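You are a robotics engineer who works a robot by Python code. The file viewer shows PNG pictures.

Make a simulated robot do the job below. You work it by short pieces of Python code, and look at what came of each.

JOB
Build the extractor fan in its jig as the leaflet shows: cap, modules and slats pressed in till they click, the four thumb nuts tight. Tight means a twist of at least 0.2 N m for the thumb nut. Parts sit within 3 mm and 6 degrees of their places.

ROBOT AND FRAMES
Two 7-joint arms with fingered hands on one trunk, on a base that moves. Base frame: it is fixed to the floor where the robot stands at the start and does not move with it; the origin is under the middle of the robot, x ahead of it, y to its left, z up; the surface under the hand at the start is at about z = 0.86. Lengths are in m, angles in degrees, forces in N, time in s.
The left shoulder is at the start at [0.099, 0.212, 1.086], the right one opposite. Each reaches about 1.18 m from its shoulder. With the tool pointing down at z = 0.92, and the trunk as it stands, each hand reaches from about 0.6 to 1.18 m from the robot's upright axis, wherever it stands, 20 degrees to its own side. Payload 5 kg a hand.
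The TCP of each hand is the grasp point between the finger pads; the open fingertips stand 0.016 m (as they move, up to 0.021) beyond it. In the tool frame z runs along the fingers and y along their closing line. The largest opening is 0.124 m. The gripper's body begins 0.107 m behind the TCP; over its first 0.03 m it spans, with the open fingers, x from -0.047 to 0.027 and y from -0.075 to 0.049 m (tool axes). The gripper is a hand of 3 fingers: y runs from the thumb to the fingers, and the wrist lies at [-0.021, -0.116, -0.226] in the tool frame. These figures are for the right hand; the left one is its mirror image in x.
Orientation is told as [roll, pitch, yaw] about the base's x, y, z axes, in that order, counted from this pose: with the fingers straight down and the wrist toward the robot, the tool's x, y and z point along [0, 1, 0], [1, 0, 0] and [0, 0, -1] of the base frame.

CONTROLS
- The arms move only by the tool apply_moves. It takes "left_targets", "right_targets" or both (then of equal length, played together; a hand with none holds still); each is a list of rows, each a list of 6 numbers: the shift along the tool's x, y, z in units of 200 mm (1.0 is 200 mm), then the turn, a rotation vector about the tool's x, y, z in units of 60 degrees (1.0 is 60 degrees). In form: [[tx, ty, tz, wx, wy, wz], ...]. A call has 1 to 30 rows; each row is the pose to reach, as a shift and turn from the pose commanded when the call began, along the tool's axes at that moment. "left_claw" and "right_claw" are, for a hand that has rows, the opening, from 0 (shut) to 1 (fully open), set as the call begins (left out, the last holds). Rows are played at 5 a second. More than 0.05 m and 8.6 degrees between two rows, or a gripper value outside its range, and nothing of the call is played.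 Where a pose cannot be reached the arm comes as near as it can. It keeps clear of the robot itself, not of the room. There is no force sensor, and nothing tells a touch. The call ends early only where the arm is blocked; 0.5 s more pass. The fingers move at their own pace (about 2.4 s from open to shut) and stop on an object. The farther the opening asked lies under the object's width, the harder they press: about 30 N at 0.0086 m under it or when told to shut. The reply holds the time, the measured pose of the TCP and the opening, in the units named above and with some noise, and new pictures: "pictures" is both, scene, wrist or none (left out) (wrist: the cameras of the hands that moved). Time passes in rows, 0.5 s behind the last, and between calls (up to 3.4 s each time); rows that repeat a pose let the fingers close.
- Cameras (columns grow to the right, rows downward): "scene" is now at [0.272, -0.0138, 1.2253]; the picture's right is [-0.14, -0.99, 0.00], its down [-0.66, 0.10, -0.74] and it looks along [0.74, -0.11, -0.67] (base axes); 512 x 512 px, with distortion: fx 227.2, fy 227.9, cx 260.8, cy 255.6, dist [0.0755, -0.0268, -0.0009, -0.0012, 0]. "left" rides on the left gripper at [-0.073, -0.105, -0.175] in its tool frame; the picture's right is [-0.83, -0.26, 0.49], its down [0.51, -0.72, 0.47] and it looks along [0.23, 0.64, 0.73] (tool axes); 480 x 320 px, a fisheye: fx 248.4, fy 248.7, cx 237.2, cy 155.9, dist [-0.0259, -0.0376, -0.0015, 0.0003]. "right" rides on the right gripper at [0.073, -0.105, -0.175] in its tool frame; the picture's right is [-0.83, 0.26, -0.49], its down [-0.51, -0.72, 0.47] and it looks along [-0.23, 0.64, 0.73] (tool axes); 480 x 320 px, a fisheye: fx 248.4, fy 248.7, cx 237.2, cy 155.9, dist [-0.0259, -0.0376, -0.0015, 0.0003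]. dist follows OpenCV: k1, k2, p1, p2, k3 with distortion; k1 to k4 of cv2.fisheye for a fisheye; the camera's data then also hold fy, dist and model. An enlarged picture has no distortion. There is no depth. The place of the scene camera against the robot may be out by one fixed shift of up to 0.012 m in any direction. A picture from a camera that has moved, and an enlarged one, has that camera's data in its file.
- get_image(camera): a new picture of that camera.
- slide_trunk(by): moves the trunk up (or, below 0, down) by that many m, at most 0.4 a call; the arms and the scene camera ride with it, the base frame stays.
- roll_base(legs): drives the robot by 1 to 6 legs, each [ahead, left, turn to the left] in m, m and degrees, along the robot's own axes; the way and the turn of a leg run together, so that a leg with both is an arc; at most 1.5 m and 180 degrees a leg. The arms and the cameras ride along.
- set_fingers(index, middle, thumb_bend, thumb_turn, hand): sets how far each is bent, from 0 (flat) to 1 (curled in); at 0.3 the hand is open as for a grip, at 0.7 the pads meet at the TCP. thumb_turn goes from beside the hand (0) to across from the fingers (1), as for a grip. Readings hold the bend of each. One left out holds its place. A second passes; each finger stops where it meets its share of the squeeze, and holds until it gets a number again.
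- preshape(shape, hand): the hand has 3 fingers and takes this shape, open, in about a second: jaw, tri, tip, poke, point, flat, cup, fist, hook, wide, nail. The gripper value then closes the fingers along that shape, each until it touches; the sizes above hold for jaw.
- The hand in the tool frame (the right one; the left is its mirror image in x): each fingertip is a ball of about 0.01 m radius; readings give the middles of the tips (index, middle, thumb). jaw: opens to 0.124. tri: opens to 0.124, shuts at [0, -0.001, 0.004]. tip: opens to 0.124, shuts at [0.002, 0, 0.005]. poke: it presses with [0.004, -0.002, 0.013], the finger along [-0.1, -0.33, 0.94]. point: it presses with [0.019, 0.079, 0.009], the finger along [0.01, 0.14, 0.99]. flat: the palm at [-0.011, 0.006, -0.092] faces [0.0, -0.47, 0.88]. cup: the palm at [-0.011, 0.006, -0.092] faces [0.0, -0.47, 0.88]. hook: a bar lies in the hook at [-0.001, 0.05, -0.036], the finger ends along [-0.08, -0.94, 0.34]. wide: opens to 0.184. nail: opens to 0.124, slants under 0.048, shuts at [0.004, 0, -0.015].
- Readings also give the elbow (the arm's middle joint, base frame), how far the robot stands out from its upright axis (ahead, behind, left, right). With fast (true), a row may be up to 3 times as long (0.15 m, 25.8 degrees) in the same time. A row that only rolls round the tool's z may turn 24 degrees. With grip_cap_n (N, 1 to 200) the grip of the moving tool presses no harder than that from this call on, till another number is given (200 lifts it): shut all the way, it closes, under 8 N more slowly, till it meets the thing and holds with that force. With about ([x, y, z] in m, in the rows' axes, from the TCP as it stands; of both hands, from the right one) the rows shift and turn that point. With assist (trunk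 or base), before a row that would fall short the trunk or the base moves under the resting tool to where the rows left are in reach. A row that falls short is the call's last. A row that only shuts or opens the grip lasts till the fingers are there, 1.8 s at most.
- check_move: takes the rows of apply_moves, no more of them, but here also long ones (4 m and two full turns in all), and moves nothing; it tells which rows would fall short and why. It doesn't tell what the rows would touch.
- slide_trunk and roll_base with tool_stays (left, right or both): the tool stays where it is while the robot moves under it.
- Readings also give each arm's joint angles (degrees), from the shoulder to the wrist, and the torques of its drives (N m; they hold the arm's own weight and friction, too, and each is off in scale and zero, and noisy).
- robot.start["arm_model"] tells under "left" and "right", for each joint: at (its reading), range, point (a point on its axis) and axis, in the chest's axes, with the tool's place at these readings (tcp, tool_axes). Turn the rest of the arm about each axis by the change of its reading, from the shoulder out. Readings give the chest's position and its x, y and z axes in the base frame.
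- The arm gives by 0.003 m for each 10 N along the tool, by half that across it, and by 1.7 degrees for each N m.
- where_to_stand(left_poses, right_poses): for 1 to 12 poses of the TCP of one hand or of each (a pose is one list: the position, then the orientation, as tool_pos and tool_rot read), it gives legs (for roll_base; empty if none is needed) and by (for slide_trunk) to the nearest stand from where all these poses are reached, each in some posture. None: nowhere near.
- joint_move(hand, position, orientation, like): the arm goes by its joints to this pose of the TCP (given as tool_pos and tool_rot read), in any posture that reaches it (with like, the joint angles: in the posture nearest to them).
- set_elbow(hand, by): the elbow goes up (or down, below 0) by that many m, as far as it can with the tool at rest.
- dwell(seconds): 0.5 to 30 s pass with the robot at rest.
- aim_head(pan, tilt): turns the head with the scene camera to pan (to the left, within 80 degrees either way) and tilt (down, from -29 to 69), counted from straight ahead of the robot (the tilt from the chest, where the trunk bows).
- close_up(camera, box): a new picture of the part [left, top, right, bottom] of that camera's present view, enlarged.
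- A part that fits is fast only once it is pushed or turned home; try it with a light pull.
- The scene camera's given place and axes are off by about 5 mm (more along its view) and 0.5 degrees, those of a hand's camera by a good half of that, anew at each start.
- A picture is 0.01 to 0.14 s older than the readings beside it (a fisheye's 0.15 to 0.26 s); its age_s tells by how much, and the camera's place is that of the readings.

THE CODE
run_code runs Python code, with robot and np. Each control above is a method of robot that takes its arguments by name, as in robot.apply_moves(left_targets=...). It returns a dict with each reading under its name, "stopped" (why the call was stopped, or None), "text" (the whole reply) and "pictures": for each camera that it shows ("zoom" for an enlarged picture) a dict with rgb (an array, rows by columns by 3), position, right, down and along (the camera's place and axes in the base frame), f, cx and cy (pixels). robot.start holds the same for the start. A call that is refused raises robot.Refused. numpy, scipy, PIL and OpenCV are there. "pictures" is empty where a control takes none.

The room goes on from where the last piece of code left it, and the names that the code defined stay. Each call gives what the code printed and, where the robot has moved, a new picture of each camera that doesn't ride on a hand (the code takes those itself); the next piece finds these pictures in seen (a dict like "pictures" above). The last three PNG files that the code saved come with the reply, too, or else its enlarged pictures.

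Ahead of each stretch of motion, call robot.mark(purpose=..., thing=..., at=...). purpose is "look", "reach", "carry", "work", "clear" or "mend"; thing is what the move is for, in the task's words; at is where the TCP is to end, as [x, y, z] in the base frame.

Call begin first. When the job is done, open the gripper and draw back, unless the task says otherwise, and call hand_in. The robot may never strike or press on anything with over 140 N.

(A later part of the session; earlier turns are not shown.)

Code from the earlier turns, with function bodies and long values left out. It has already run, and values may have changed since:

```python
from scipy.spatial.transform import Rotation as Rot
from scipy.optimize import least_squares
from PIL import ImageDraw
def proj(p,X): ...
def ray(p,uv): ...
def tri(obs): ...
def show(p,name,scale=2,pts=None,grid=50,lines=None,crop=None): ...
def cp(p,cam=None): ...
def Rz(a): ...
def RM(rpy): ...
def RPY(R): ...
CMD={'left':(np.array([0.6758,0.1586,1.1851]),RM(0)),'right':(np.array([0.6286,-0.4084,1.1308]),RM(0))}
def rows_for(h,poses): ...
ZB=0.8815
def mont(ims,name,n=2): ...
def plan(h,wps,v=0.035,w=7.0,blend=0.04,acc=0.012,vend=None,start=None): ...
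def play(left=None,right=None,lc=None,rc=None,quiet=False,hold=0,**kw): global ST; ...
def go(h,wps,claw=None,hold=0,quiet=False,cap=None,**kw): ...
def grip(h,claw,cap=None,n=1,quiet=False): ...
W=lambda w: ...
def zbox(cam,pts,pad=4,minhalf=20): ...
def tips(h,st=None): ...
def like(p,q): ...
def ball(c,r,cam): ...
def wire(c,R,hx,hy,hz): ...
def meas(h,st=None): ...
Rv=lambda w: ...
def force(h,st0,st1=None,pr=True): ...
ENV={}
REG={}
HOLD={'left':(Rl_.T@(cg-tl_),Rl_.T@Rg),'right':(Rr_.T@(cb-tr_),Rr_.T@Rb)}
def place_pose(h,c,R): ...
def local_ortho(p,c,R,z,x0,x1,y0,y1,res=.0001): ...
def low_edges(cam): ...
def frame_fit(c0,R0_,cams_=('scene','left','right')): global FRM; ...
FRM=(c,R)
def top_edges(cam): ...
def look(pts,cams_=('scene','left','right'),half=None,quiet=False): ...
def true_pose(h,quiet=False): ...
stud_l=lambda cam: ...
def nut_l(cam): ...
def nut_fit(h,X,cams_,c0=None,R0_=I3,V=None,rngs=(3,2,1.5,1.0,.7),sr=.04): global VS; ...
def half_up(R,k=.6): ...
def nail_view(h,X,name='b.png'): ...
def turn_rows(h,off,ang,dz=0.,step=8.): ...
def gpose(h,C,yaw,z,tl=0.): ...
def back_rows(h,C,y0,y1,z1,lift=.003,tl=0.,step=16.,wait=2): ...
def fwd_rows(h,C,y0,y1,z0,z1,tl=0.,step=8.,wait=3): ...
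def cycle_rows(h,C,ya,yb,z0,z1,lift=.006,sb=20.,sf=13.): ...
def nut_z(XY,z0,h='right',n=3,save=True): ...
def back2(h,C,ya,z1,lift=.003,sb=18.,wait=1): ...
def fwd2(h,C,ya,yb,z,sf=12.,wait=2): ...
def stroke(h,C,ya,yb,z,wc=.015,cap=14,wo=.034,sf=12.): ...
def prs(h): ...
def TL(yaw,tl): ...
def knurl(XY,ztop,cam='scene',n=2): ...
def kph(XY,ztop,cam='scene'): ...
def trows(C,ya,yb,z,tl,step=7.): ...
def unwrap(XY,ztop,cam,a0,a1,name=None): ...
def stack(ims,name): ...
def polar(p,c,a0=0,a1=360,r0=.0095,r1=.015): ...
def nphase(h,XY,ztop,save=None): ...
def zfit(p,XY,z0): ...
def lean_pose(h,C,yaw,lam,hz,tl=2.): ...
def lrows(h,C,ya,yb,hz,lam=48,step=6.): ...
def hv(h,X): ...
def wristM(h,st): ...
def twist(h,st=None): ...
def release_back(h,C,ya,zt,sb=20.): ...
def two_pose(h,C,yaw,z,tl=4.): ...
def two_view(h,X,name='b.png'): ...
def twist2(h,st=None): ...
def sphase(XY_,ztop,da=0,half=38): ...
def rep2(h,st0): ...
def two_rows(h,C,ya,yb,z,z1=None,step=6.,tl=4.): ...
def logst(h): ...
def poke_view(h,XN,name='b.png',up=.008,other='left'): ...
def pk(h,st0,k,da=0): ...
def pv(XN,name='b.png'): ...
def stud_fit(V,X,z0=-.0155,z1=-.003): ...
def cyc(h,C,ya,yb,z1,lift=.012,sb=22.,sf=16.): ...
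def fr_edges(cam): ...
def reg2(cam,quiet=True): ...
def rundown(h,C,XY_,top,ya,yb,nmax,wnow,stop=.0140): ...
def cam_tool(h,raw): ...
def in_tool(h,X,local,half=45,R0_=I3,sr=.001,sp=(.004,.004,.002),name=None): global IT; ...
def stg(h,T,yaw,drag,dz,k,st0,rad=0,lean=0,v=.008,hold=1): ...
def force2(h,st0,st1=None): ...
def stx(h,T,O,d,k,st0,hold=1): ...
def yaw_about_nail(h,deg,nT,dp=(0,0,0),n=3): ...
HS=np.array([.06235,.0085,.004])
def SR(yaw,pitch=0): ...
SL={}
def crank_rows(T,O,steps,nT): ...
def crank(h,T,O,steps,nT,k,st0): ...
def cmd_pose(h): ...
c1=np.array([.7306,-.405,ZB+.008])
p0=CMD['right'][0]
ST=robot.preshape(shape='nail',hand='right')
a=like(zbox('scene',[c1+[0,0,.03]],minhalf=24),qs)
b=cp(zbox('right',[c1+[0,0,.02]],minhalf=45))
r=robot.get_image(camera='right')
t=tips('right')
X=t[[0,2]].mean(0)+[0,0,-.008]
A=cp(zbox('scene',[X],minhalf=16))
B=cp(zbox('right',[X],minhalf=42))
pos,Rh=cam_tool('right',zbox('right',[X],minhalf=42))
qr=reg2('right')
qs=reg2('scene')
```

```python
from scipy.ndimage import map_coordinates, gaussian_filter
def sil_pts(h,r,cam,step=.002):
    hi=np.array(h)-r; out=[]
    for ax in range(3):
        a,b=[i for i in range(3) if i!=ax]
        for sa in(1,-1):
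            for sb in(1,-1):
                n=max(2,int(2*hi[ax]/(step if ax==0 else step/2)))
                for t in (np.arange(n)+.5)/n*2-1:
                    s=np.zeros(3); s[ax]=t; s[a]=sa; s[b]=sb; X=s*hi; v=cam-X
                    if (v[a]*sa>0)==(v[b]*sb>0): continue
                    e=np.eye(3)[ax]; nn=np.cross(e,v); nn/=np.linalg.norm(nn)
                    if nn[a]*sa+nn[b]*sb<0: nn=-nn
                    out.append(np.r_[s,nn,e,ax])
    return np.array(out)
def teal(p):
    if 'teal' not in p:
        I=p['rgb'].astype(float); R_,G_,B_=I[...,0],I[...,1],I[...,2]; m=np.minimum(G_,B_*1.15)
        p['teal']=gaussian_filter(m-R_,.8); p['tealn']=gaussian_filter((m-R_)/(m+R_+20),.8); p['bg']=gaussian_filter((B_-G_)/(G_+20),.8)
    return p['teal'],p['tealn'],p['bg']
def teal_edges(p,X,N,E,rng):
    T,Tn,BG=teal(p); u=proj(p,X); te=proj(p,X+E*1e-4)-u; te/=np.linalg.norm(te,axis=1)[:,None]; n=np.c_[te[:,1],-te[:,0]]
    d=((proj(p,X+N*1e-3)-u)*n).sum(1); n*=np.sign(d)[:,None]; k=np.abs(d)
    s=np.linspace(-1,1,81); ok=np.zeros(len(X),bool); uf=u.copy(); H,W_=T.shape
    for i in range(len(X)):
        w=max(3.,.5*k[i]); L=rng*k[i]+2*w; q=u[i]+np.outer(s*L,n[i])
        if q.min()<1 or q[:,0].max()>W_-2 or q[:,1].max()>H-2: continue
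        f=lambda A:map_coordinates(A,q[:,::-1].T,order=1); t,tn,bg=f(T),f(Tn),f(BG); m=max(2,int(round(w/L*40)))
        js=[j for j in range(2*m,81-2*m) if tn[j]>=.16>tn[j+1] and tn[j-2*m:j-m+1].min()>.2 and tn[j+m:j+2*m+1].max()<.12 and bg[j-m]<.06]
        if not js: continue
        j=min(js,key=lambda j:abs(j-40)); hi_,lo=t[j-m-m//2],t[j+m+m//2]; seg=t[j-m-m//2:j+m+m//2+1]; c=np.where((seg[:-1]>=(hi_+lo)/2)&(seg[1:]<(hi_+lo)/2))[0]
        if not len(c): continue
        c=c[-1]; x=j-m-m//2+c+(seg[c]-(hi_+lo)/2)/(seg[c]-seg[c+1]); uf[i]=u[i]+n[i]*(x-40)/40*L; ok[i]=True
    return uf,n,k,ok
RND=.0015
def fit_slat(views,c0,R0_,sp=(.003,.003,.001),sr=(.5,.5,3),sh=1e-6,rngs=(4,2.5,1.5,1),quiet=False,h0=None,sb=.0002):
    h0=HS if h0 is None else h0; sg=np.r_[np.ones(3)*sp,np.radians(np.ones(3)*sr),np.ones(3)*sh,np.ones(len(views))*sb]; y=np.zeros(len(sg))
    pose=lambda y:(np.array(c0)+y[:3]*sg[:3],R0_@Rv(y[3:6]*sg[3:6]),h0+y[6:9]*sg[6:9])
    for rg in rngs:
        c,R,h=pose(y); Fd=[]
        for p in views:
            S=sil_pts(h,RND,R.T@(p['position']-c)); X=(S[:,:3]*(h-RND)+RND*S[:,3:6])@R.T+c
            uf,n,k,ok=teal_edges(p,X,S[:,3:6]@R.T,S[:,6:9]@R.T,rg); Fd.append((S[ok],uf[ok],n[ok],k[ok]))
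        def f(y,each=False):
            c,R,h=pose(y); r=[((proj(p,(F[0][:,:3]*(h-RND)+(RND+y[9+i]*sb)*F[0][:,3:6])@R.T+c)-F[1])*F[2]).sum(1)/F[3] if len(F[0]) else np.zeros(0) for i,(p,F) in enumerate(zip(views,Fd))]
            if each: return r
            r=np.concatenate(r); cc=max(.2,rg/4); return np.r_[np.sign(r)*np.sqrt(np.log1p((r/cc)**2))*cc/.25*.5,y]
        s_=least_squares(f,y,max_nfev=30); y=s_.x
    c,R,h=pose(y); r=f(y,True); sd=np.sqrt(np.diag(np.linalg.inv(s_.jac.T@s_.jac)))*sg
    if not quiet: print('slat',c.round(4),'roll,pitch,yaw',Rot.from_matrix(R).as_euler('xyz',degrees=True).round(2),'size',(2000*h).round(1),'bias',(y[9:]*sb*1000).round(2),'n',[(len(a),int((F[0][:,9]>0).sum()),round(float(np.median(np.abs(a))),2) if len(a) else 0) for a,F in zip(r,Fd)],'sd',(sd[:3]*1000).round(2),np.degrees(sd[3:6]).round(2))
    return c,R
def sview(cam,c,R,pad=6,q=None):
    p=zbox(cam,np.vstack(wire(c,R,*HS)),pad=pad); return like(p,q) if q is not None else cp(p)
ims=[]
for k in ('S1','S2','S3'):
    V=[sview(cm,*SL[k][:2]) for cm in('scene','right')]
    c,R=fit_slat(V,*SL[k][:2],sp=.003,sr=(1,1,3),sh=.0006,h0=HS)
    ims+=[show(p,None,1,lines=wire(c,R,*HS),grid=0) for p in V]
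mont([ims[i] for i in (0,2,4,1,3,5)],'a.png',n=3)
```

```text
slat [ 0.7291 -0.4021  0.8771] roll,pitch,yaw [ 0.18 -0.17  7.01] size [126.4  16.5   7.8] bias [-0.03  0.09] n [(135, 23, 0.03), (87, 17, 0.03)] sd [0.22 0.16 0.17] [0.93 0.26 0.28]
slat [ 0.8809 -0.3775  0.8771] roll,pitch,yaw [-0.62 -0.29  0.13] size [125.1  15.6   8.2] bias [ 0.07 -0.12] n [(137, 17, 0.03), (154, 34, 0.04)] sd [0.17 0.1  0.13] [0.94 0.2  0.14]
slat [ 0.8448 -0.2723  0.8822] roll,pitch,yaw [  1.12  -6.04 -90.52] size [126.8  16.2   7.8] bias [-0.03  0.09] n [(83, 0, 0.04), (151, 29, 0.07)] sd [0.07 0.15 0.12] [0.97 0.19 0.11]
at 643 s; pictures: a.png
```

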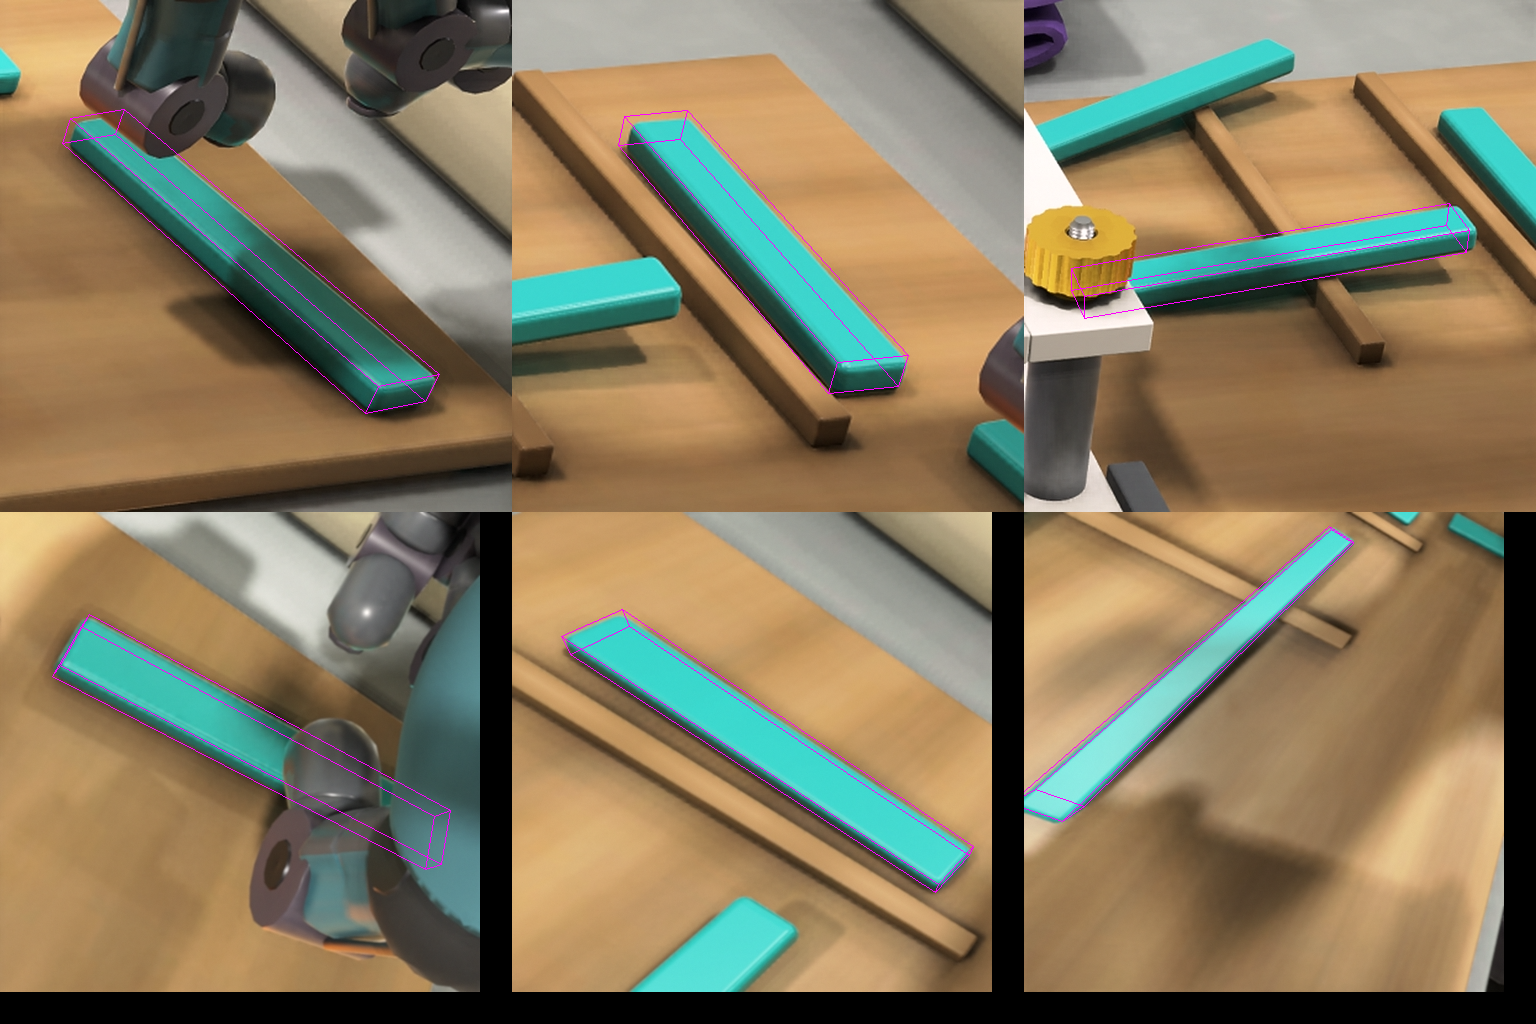

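```python
HS=np.array([.0627,.0081,.004])
V=[sview(cm,*SL['S1'][:2]) for cm in('scene','right')]; c,R=fit_slat(V,np.array([.7291,-.4021,.8771]),SR(7)); SL['S1']=(c,R,HS)
GT=np.array([.0025,.0002,-.0013])   # slat centre in the tool frame at the grip
pos,Rh=cam_tool('right',zbox('right',[c])); OG=RM(-83)
tgt=c-OG@GT+(CMD['right'][0]-pos); print(tgt)
go('right',[(tgt+[0,0,.018],OG),(tgt+[0,0,.006],OG)],claw=W(.020),v=.005,hold=3,blend=.005,cap=200)
def nail_pics(h,c,R,name='a.png'):
    X=c+[0,0,.008]; A=cp(zbox('scene',[X],minhalf=15)); B=cp(zbox(h,[X],minhalf=40))
    mont([show(p,None,1.5,lines=wire(c,R,*HS)[:1],grid=50) for p in (A,B)],name); return A,B
def slat_in_tool(h,c,R,cams=('scene',),**kw):
    raw=zbox(h,np.vstack(wire(c,R,*HS)),pad=6); V=[cp(raw)]+[sview(cm,c,R) for cm in cams]; c,R=fit_slat(V,c,R,**kw); pos,Rh=cam_tool(h,raw)
    print('  in tool mm',(Rh.T@(c-pos)*1000).round(1),'long axis',(Rh.T@R[:,0]).round(3),'up',(Rh.T@R[:,2]).round(3)); return c,R,pos,Rh
c,R,pos,Rh=slat_in_tool('right',c,R)
A,B=nail_pics('right',c,R)
```

```text
slat [ 0.7295 -0.4023  0.877 ] roll,pitch,yaw [ 0.09 -0.36  7.23] size [125.4  16.2   8. ] bias [-0.05  0.16] n [(135, 23, 0.03), (87, 17, 0.06)] sd [0.14 0.13 0.13] [0.49 0.18 0.18]
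[ 0.7267 -0.403   0.8749]
right pos [ 0.7278 -0.4023  0.8795] rot [0.2, 0.0, -83.0] err mm [ 1.1  0.7 -1.4] deg [ 0.  -0.2 -0. ] w 0.0175 tips [[0.0048, 0.0195, -0.0139], [-0.012, -0.0042, -0.0571], [0.0031, -0.0197, -0.0159]]
   q [151.1, 55.3, -120.8, 108.1, -107.1, 101.4, -48.6] tq [31.65, -9.84, 14.73, -3.31, -0.9, 0.87, 0.29]
t 644.6 stopped None chest [0.0814, -0.0008, 1.1041]
slat [ 0.7304 -0.4035  0.8759] roll,pitch,yaw [ 0.14 -0.51  7.33] size [125.4  16.2   8. ] bias [ 0.24 -0.04] n [(90, 18, 0.04), (96, 24, 0.04)] sd [0.14 0.18 0.22] [0.48 0.27 0.22]
  in tool mm [1.6 2.6 6.5] long axis [ 1.    -0.006 -0.005] up [-0.005  0.003 -1.   ]
at 645 s; pictures: scene, a.png
```

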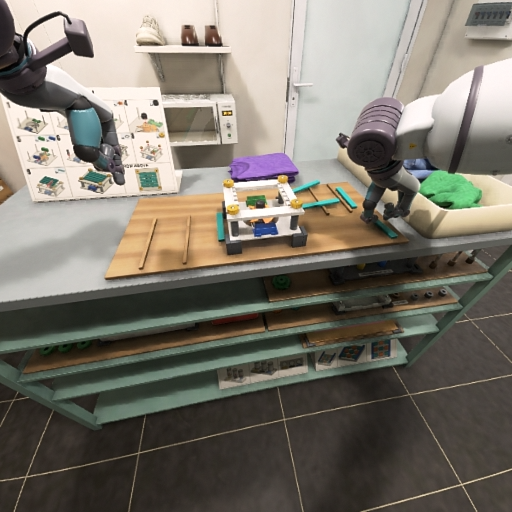

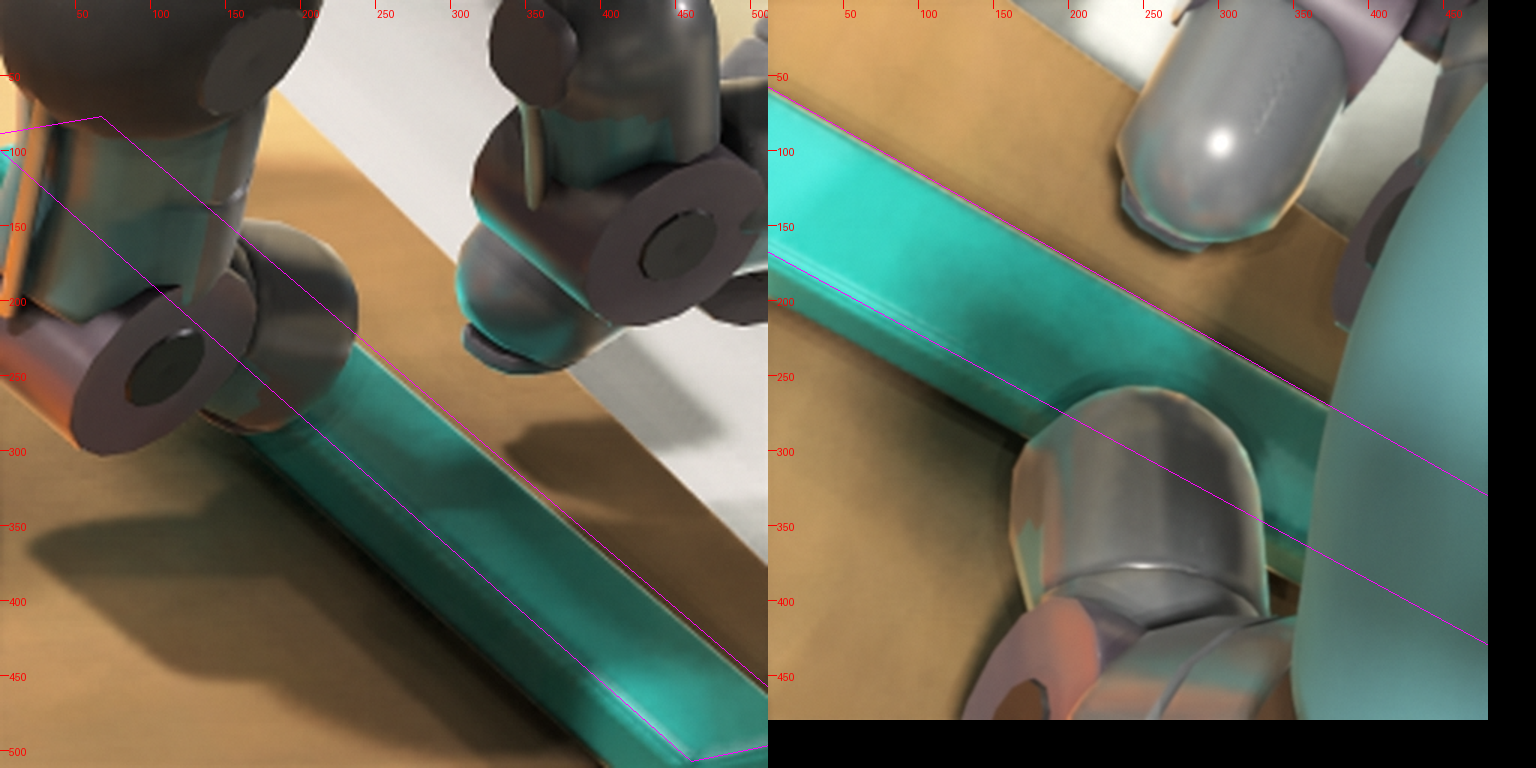

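```python
tg=CMD['right'][0]+OG@np.array([-.0008,.0017,.008])
go('right',[(tg,OG)],v=.005,hold=1,quiet=True)
st0=ST
grip('right',0,cap=7,n=1); prs('right'); print(force('right',st0))
c,R,pos,Rh=slat_in_tool('right',c,R)
A,B=nail_pics('right',c,R)
```

```text
right pos [ 0.7263 -0.4049  0.8721] rot [0.2, 0.0, -83.0] err mm [ 0.2 -0.1 -0.8] deg [ 0.  -0.2 -0. ] w 0.011 tips [[0.0061, 0.0152, -0.0138], [-0.0128, -0.0053, -0.0636], [0.003, -0.0175, -0.0169]]
   q [150.4, 55.6, -121.0, 108.4, -107.8, 100.9, -48.3] tq [31.28, -10.15, 15.1, -3.07, -0.84, 0.93, 0.31]
t 646.7 stopped None chest [0.0814, -0.0008, 1.1041]
t 646.7 err [ 0.2 -0.1 -0.8] [0.2, 0.0, -83.0] w 0.011 tips [[6.1, 15.2, -13.8], [3.0, -17.5, -16.9]]
force on hand [-0.  -0.1 -0.2] resid [ 0.23 -0.28 -0.1  -0.51  0.02 -0.01 -0.04]
[-0.0447 -0.1248 -0.2357]
slat [ 0.7295 -0.4035  0.8764] roll,pitch,yaw [0.07 0.1  8.72] size [125.4  16.2   8. ] bias [ 0.2  -0.06] n [(82, 18, 0.04), (70, 28, 0.09)] sd [0.14 0.15 0.18] [0.48 0.19 0.21]
  in tool mm [ 4.1  0.2 -3.2] long axis [ 1.    -0.03   0.005] up [ 0.005  0.001 -1.   ]
at 647 s; pictures: scene, a.png
```

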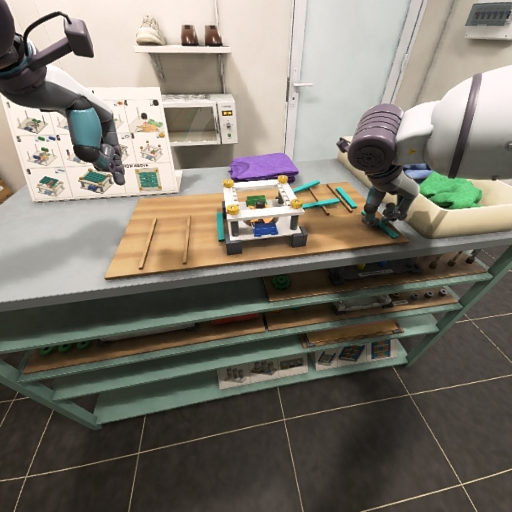

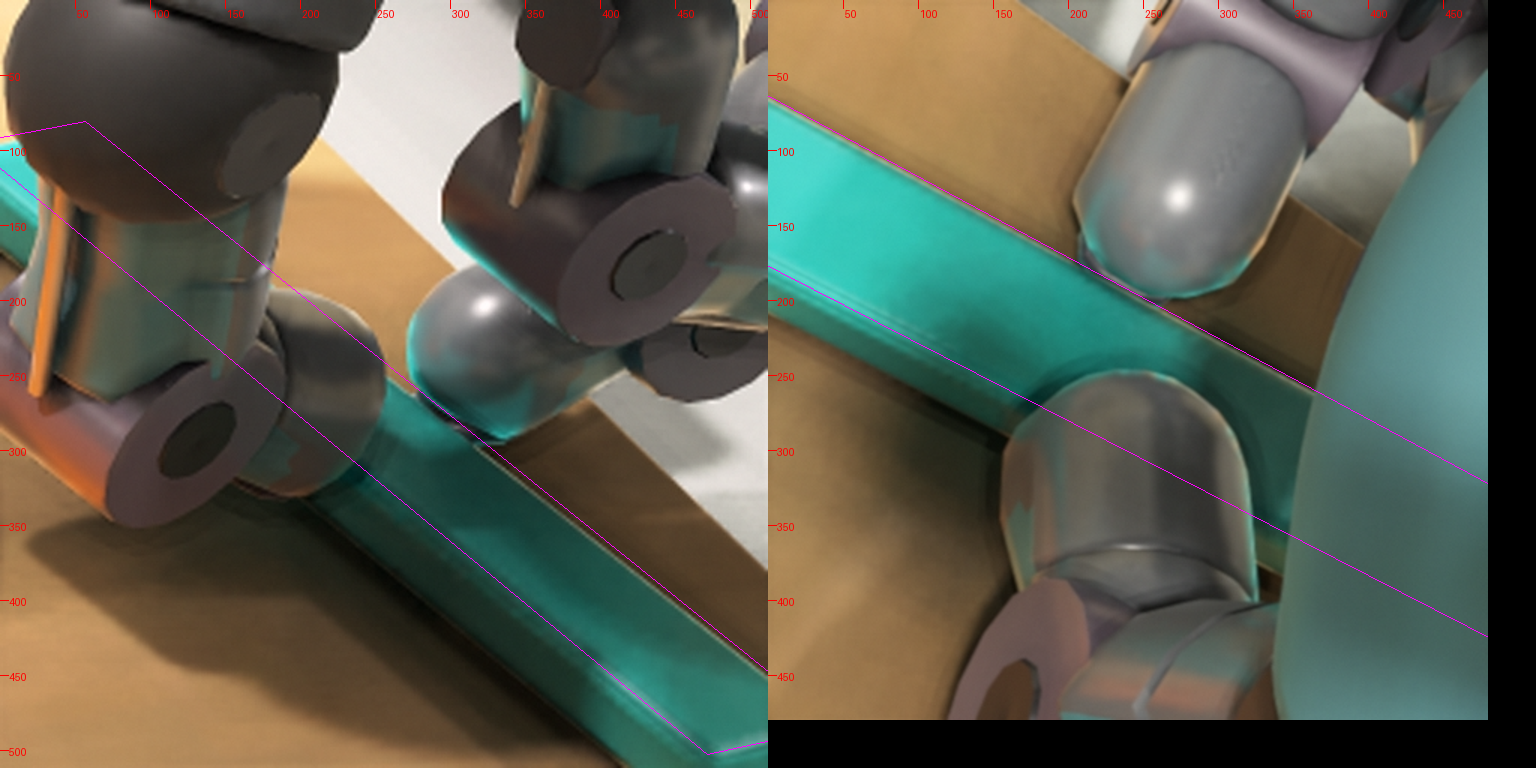

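```python
mont([show(A,None,4,crop=(220,150,410,340),grid=20),show(B,None,4,crop=(160,70,350,260),grid=20)],'a.png')
```

```text
at 647 s; pictures: a.png
```

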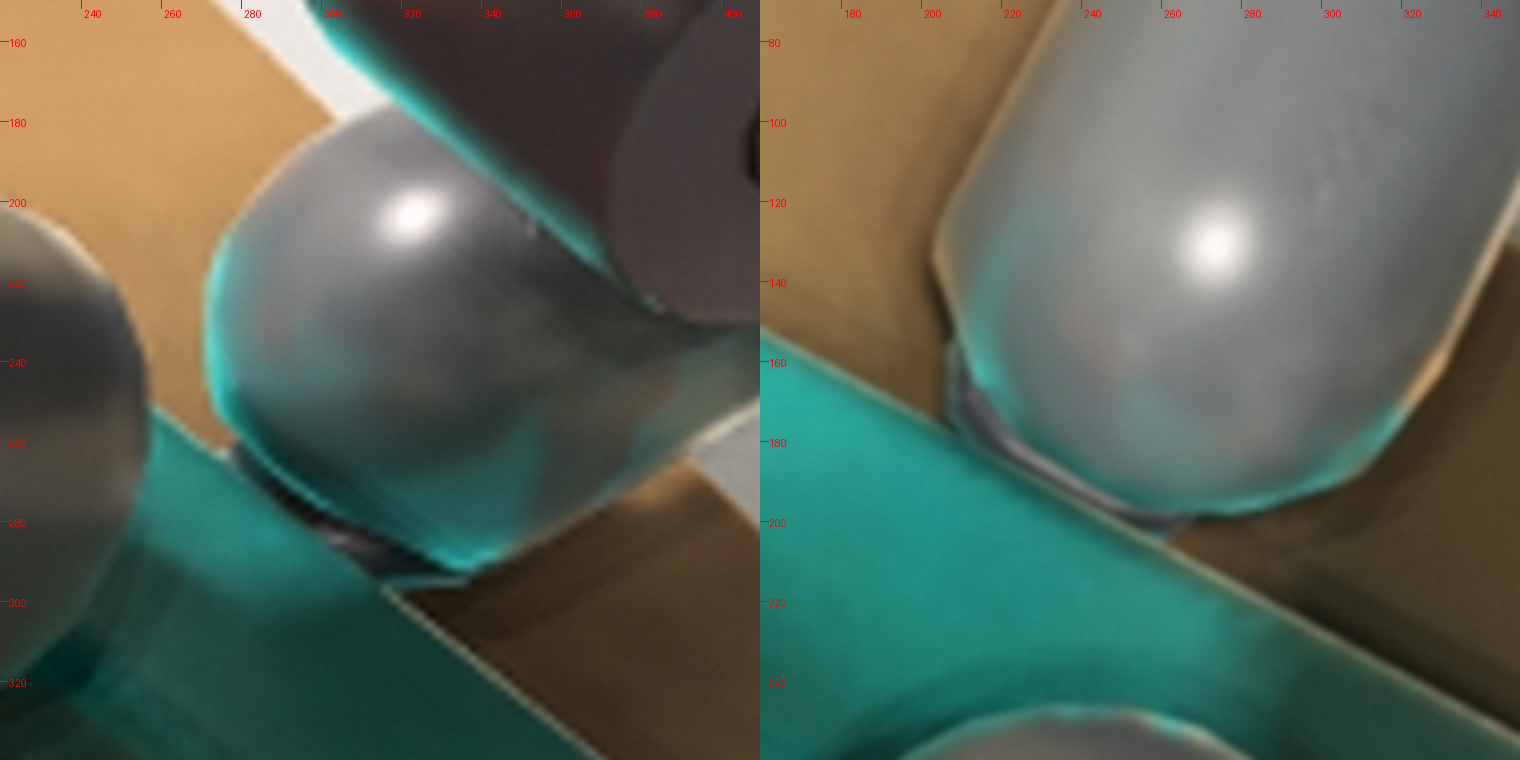

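```python
st0=ST
go('right',[(tg+[0,0,-.005],OG)],v=.005,hold=1,quiet=True); prs('right'); force('right',st0)
c,R,pos,Rh=slat_in_tool('right',c,R)
A,B=nail_pics('right',c,R,'b.png')
mont([show(A,None,4,crop=(220,150,410,340),grid=20),show(B,None,4,crop=(160,70,350,260),grid=20)],'a.png')
```

```text
t 647.7 err [0.3 0.  3.6] [0.2, 0.0, -82.9] w 0.0114 tips [[6.1, 15.2, -13.8], [2.9, -16.6, -16.6]]
force on hand [-0.1 -0.3  6.9] resid [ 0.41  0.45 -0.07  0.24 -0.   -0.03 -0.  ]
slat [ 0.7293 -0.4031  0.8761] roll,pitch,yaw [ 0.06 -0.    9.74] size [125.4  16.2   8. ] bias [ 0.19 -0.09] n [(82, 18, 0.09), (79, 29, 0.05)] sd [0.14 0.15 0.17] [0.48 0.17 0.19]
  in tool mm [ 4.1 -0.2 -3.4] long axis [ 0.999 -0.046  0.003] up [ 0.003  0.001 -1.   ]
at 648 s; pictures: scene, b.png, a.png
```

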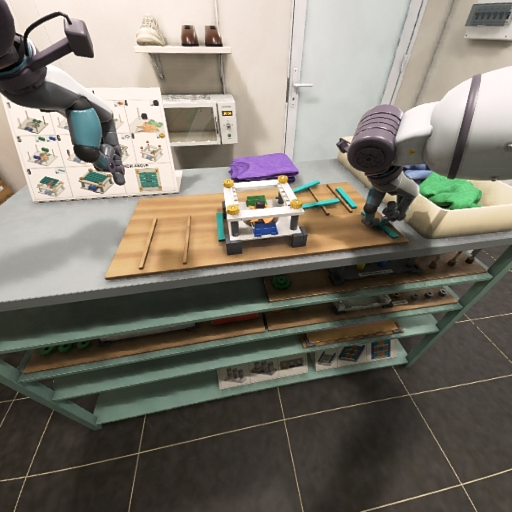

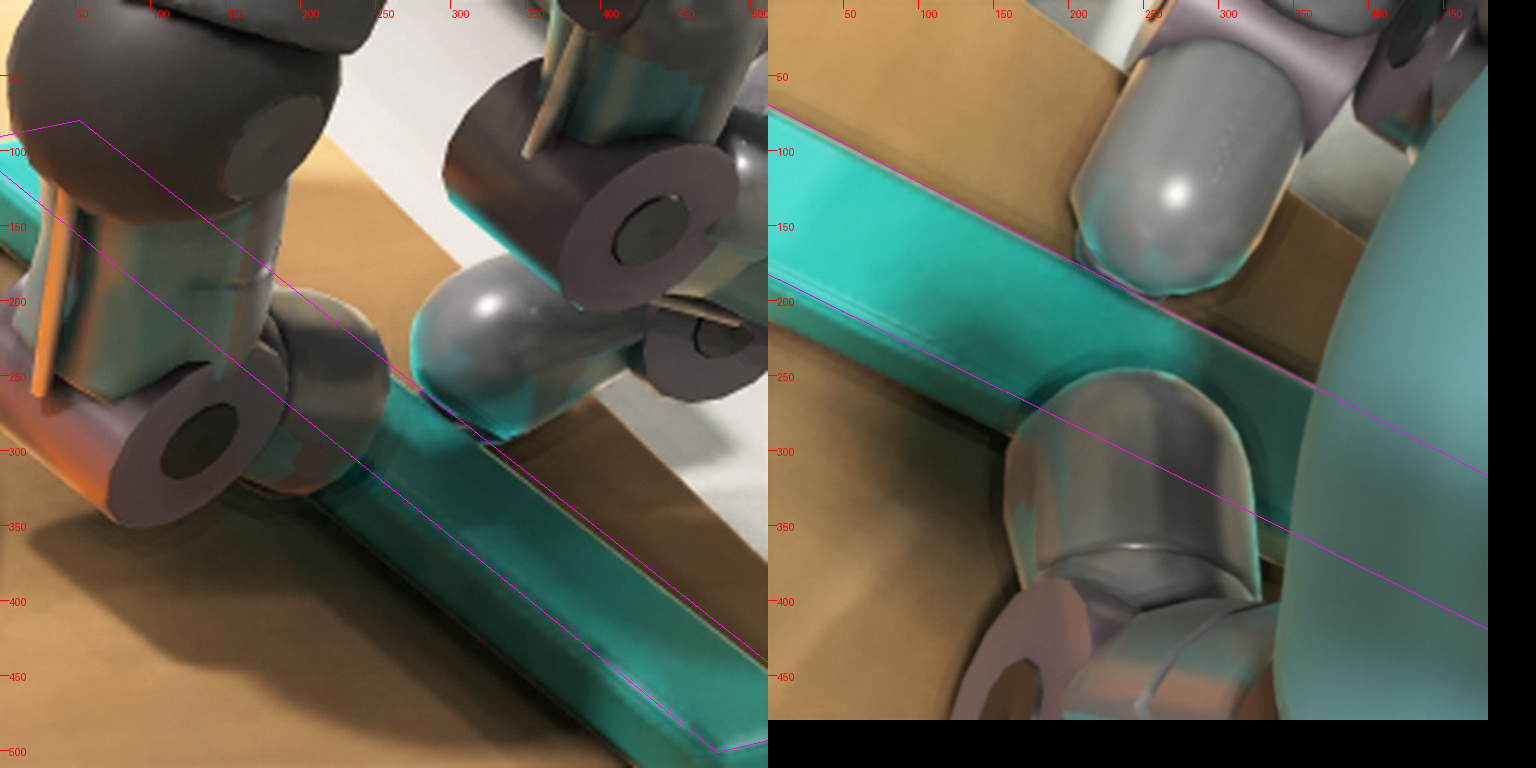

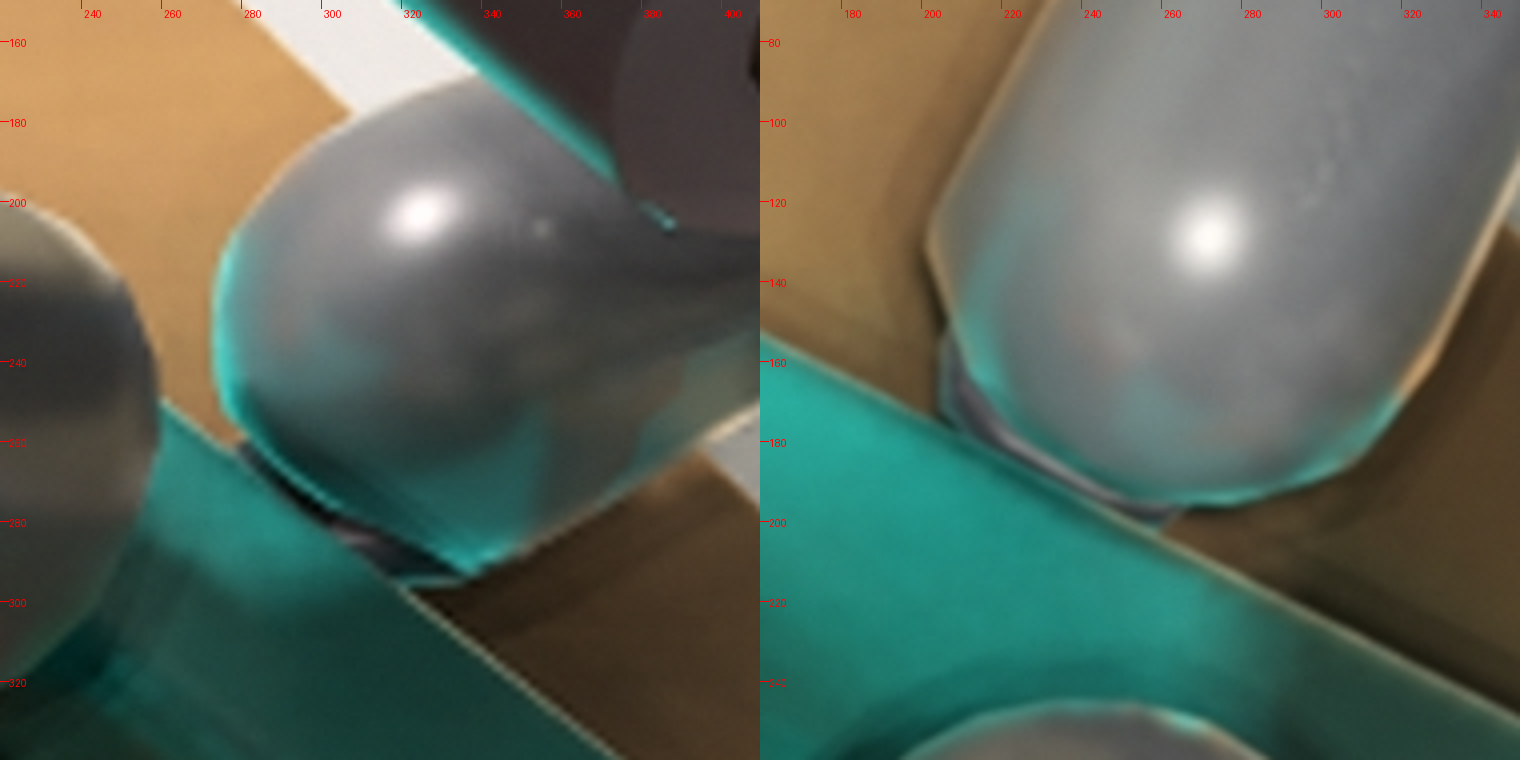

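```python
def fit_ball(obs,X0,r0):
    def f(y):
        X=X0+y[:3]*1e-3; out=[]
        for p,pts in obs:
            for uv in pts:
                o,d=ray(p,uv); out.append((np.linalg.norm(np.cross(X-o,d))*1000-y[3])/.3)
        return np.r_[out,(y[3]-r0)/.4,y[:3]/5]
    y=least_squares(f,[0,0,0,r0]).x; return X0+y[:3]*1e-3,y[3]
t=tips('right')
ia=[(220+x/4,150+y/4) for x,y in ((350,117),(290,160),(235,230),(213,310),(215,380),(250,450),(330,515),(400,555))]
ib=[(160+(x-760)/4,70+y/4) for x,y in ((927,245),(955,330),(990,410),(1060,465),(1170,503),(1260,495),(1350,460),(1400,395))]
ta=[(x/1.5,y/1.5) for x,y in ((300,288),(340,300),(375,335),(389,385),(380,435),(350,475),(310,494))]
tb=[((x-768)/1.5,y/1.5) for x,y in ((1008,440),(1040,400),(1090,372),(1140,368),(1190,385),(1230,430),(1250,485))]
V=[sview('right',c,R),sview('scene',c,R)]; 
A2=like(A,V[1]);B2=like(B,V[0]); c,R=fit_slat(V,c,R)
for nm,o,X0,r0 in (('index',[(A2,ia),(B2,ib)],t[0],9.5),('thumb',[(A2,ta),(B2,tb)],t[2],11.3)):
    Xb,rb=fit_ball(o,X0,r0); print(nm,'rel slat centre (along, left, up)',(R.T@(Xb-c)*1000).round(1),'r',round(rb,1))
Xn,e=tri([(A2,(220+235/4,150+450/4)),(B2,(160+(942-760)/4,70+405/4))]); print('nail far corner',(R.T@(Xn-c)*1000).round(1),e)
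```

```text
slat [ 0.7293 -0.403   0.8763] roll,pitch,yaw [0.03 0.02 9.68] size [125.4  16.2   8. ] bias [ 0.19 -0.11] n [(82, 18, 0.1), (78, 29, 0.07)] sd [0.15 0.15 0.17] [0.48 0.17 0.19]
index rel slat centre (along, left, up) [  0.2 -16.3   9.7] r 9.8
thumb rel slat centre (along, left, up) [-1.6 16.8 11.2] r 11.5
nail far corner [  4.5 -10.7   1.2] [0.0001 0.0001]
at 648 s; pictures: 2843_zoom.png, 2845_zoom.png
```

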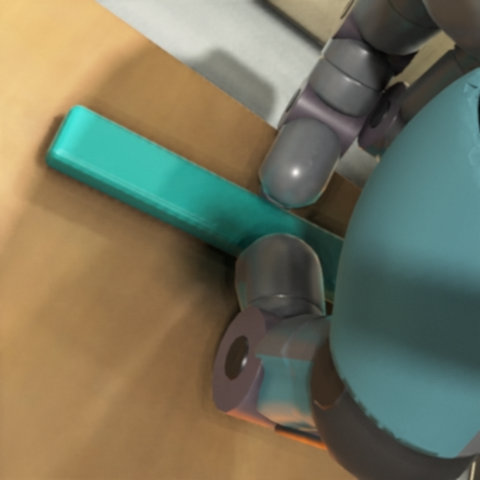

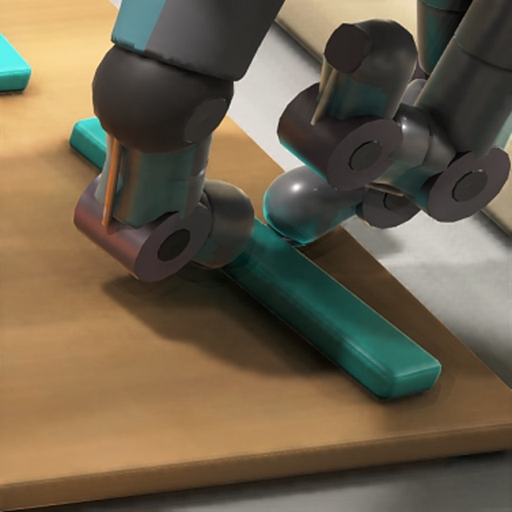

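```python
HOLD['right']=(np.array([.0041,-.0002,-.0034]),Rh.T@SR(9.7))
def slot(i,dz=0): return FRM[0]+FRM[1]@np.array([.0223*i,0,.004+dz]),FRM[1]@Rz(90)
pp,Rp_=place_pose('right',*slot(2,.022)); print(pp,RPY(Rp_))
robot.mark(purpose='carry',thing='slat 1',at=place_pose('right',*slot(2))[0].tolist())
p0=CMD['right'][0]
w=[(p0+[0,0,.025],OG,.008),(p0+[.005,.02,.10],-70),(np.r_[.78,-.25,1.02],-35),(pp+[0,0,.02],Rp_),(pp,Rp_,.012)]
rows=plan('right',w,v=.03,blend=.03); print(len(rows),robot.check_move(right_targets=rows_for('right',rows))['text'].split('\n')[0])
play(right=rows,hold=2)
def slat_views(h,c,R,cams=('scene','right','left')):
    V=[]
    for cm in cams:
        q=reg2(cm); V.append(sview(cm,c,R,q=q))
    return V
def in_slot(c,R,i):
    c0,R0_=slot(i); d=FRM[1].T@(c-c0)*1000; ax=FRM[1].T@R[:,0]; ax*=np.sign(ax[1]); up=FRM[1].T@R[:,2]
    print('  off slot mm',d.round(2),'left end x,z',(d[[0,2]]+ax[[0,2]]*59).round(2),'right end',(d[[0,2]]-ax[[0,2]]*59).round(2),'yaw %.2f roll %.1f'%(np.degrees(-ax[0]),np.degrees(up[0]))); return d
c,R=slot(2,.022); V=slat_views('right',c,R); c,R=fit_slat(V,c,R,sp=.003,sr=(3,2,2)); in_slot(c,R,2)
mont([show(p,None,1,lines=wire(c,R,*HS)+wire(*slot(2),*HS)[1:2],grid=0) for p in V],'a.png',n=3)
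```

```text
[ 0.8119 -0.0934  0.9871] [ 0.1396 -0.0215 -1.0948]
19 every row is in reach
right pos [ 0.8107 -0.0924  0.9861] rot [0.1, -0.1, -0.7] err mm [-1.2  1.  -1. ] deg [-0.  -0.1  0.4] w 0.0108 tips [[0.0061, 0.0152, -0.0138], [-0.013, -0.0034, -0.0709], [0.0029, -0.0169, -0.0168]]
   q [146.7, 40.1, -101.8, 105.4, -109.0, 72.7, -109.8] tq [36.63, -3.35, 16.66, -4.52, -0.87, -0.36, 0.3]
t 652.0 stopped None chest [0.0818, -0.0, 1.1023]
slat [ 0.8075 -0.0885  0.9912] roll,pitch,yaw [-1.41  4.07 88.96] size [125.4  16.2   8. ] bias [ 0.03 -0.05 -0.1 ] n [(125, 34, 0.04), (84, 17, 0.09), (97, 17, 0.17)] sd [0.14 0.08 0.1 ] [1.06 0.14 0.17]
  off slot mm [-4.28  0.89 22.64] left end x,z [-1.67 18.51] right end [-6.89 26.76] yaw -2.53 roll -1.2
at 652 s; pictures: scene, a.png
```

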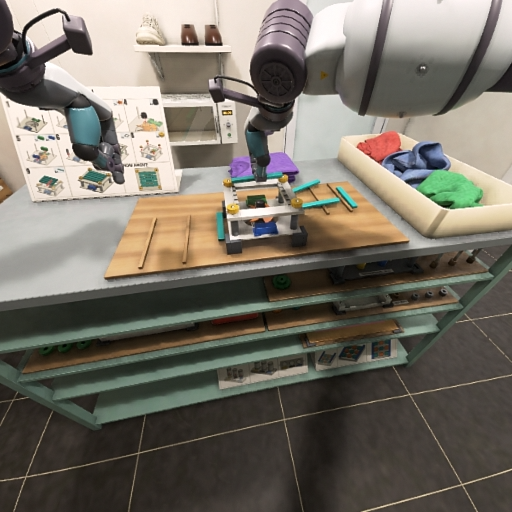

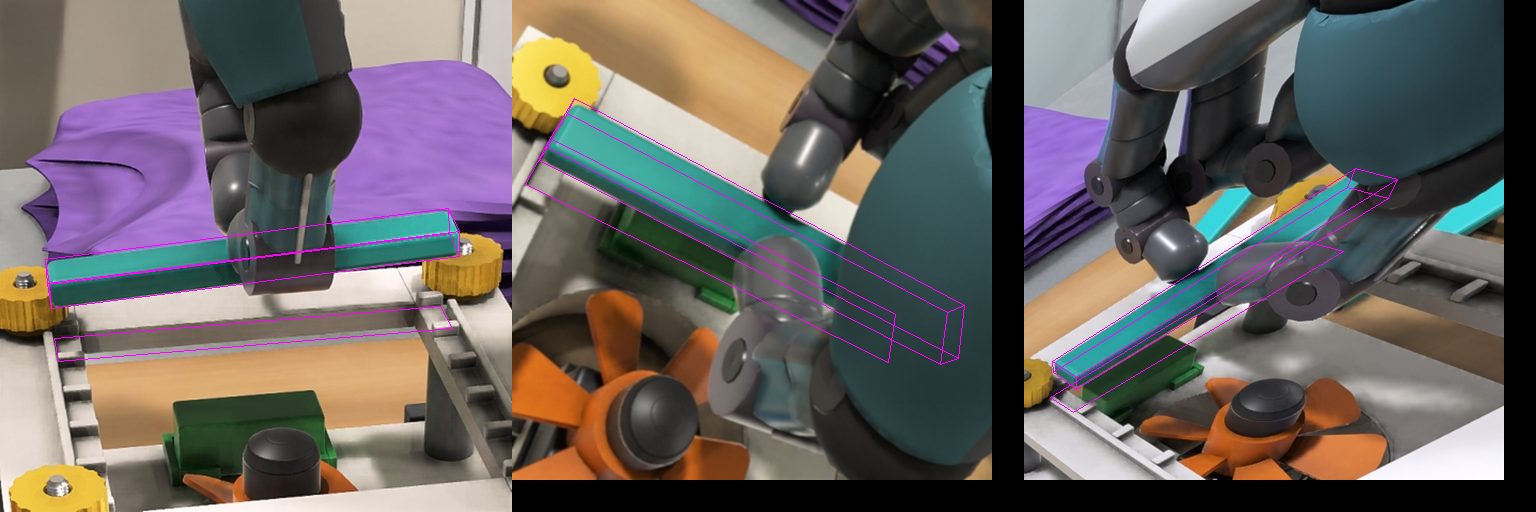

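```python
def slat_goal(h,c,R,i,dz,dx=0,dy=0,gain=1.):
    c0,R0_=slot(i,dz); c0=c0+FRM[1]@np.array([dx,dy,0]); a=R[:,0]*np.sign(R[:,0]@R0_[:,0]); w=np.cross(a,R0_[:,0]); dR=Rv(w*gain)
    p,Rh=CMD[h]; d=c0-c; d[:2]*=gain; return (c+d+dR@(p-c),dR@Rh),(c0,Rv(w)@R)
def slat_look(h,c,R,i,cams=('scene','right','left'),name='a.png',sp=.002,sr=(2,1.5,1.5)):
    V=slat_views(h,c,R,cams); c,R=fit_slat(V,c,R,sp=sp,sr=sr,rngs=(3,2,1.3,.8)); in_slot(c,R,i)
    ims=[]
    for cm,s in ((h,1 if h=='right' else -1),('scene',1),('scene',-1)):
        X=slot(i)[0]+FRM[1]@np.array([0,.057*s,.002]); p=like(zbox(cm,[X],minhalf=9 if cm=='scene' else 26),REG[cm])
        ribs=[l for k in(-1,1) for l in wire(FRM[0]+FRM[1]@np.array([.0223*i+k*.01115,.059*s,.002]),FRM[1],.00175,.004,.002)[:1]]
        ims.append(show(p,None,1,lines=wire(c,R,*HS)[:2]+ribs,grid=0))
    mont(ims,name,n=3); return c,R
g,(c,R)=slat_goal('right',c,R,2,.008,dx=-.001)
print(g[0],RPY(g[1]))
go('right',[(g[0]+[0,0,.010],g[1]),(g[0],g[1])],v=.006,blend=.004,hold=2,quiet=True)
c,R=slat_look('right',c,R,2)
```

```text
[ 0.8154 -0.0937  0.9722] [4.1411 0.0743 1.4428]
slat [ 0.8109 -0.0899  0.977 ] roll,pitch,yaw [-0.67  0.54 91.36] size [125.4  16.2   8. ] bias [ 0.07  0.01 -0.  ] n [(121, 34, 0.07), (83, 17, 0.13), (108, 23, 0.18)] sd [0.15 0.1  0.11] [1.14 0.15 0.18]
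  off slot mm [-0.88 -0.51  8.43] left end x,z [-0.73  7.94] right end [-1.03  8.92] yaw -0.14 roll -0.7
at 653 s; pictures: scene, a.png
```

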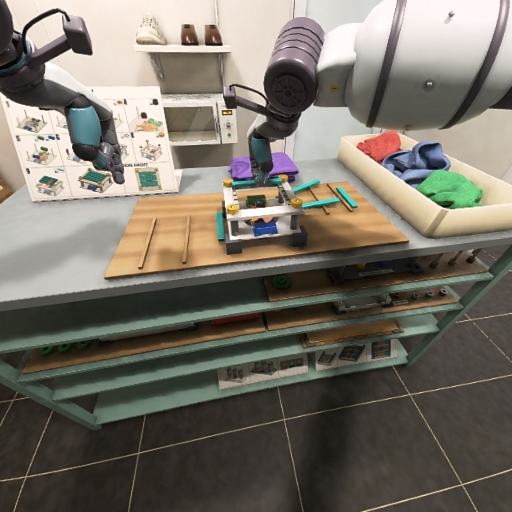

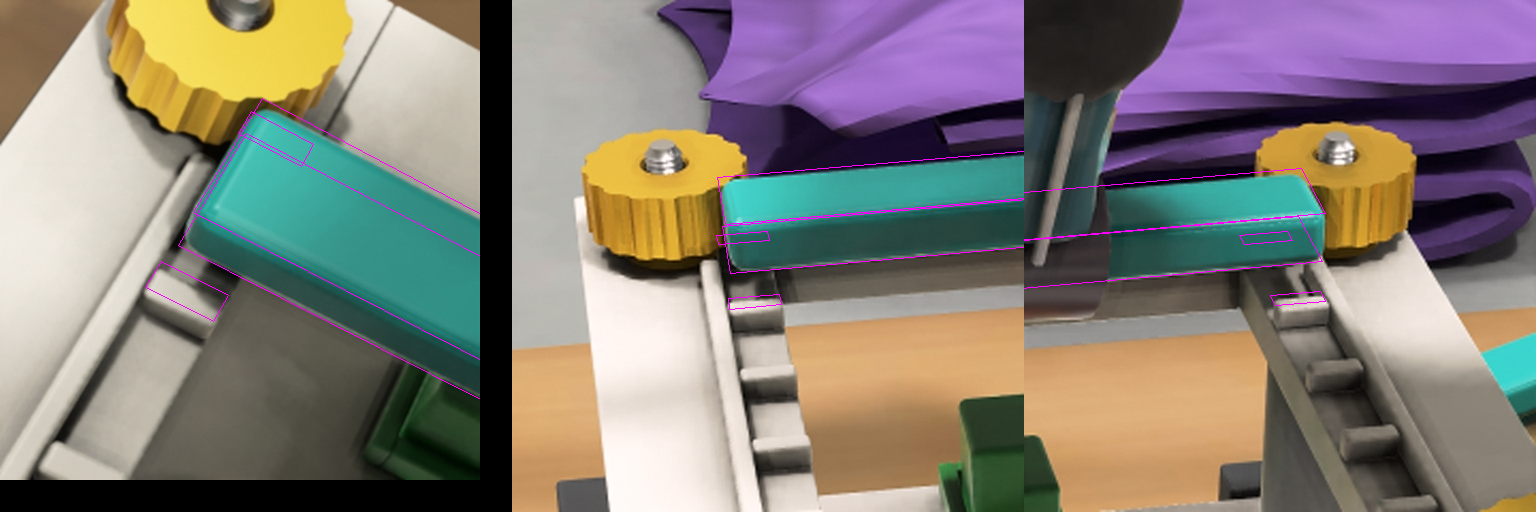

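```python
ims=[]
for cm,s in (('right',1),('left',1),('scene',1),('left',-1),('scene',-1)):
    q=reg2(cm,quiet=False); pts=[FRM[0]+FRM[1]@np.array([x,y*s,0]) for x in(-.045,.045) for y in(.05,.07)]
    p=like(zbox(cm,pts,minhalf=9),q); im=local_ortho(p,FRM[0],FRM[1],.0035,-.045,.045,*(sorted((s*.048,s*.072))),res=.0001); d=ImageDraw.Draw(im)
    for x in (-.03345,-.01115,.01115,.03345): v=(.045-x)/.0001; d.line([30,v,60,v],fill=(255,0,255)); d.line([180,v,210,v],fill=(255,0,255))
    ims.append(im)
mont(ims,'a.png',n=5)
```

```text
reg right [-1.6 -0.9 -1.3] [0.   0.01 0.22] bias -0.13 [(73, 128, 0.04)] [0.08 0.11 0.25]
reg left [-0.8 -0.  -0.7] [-0.08  0.04  0.27] bias 0.18 [(75, 152, 0.13)] [0.17 0.29 0.41]
reg scene [-1.4 -1.3  0.9] [-0.06  0.09  0.2 ] bias 0.02 [(88, 140, 0.08)] [0.82 0.14 0.49]
reg left [-0.8 -0.  -0.7] [-0.08  0.04  0.27] bias 0.17 [(74, 152, 0.14)] [0.17 0.29 0.42]
reg scene [-1.3 -1.3  0.8] [-0.06  0.09  0.2 ] bias 0.02 [(88, 140, 0.08)] [0.82 0.14 0.49]
at 653 s; pictures: a.png
```

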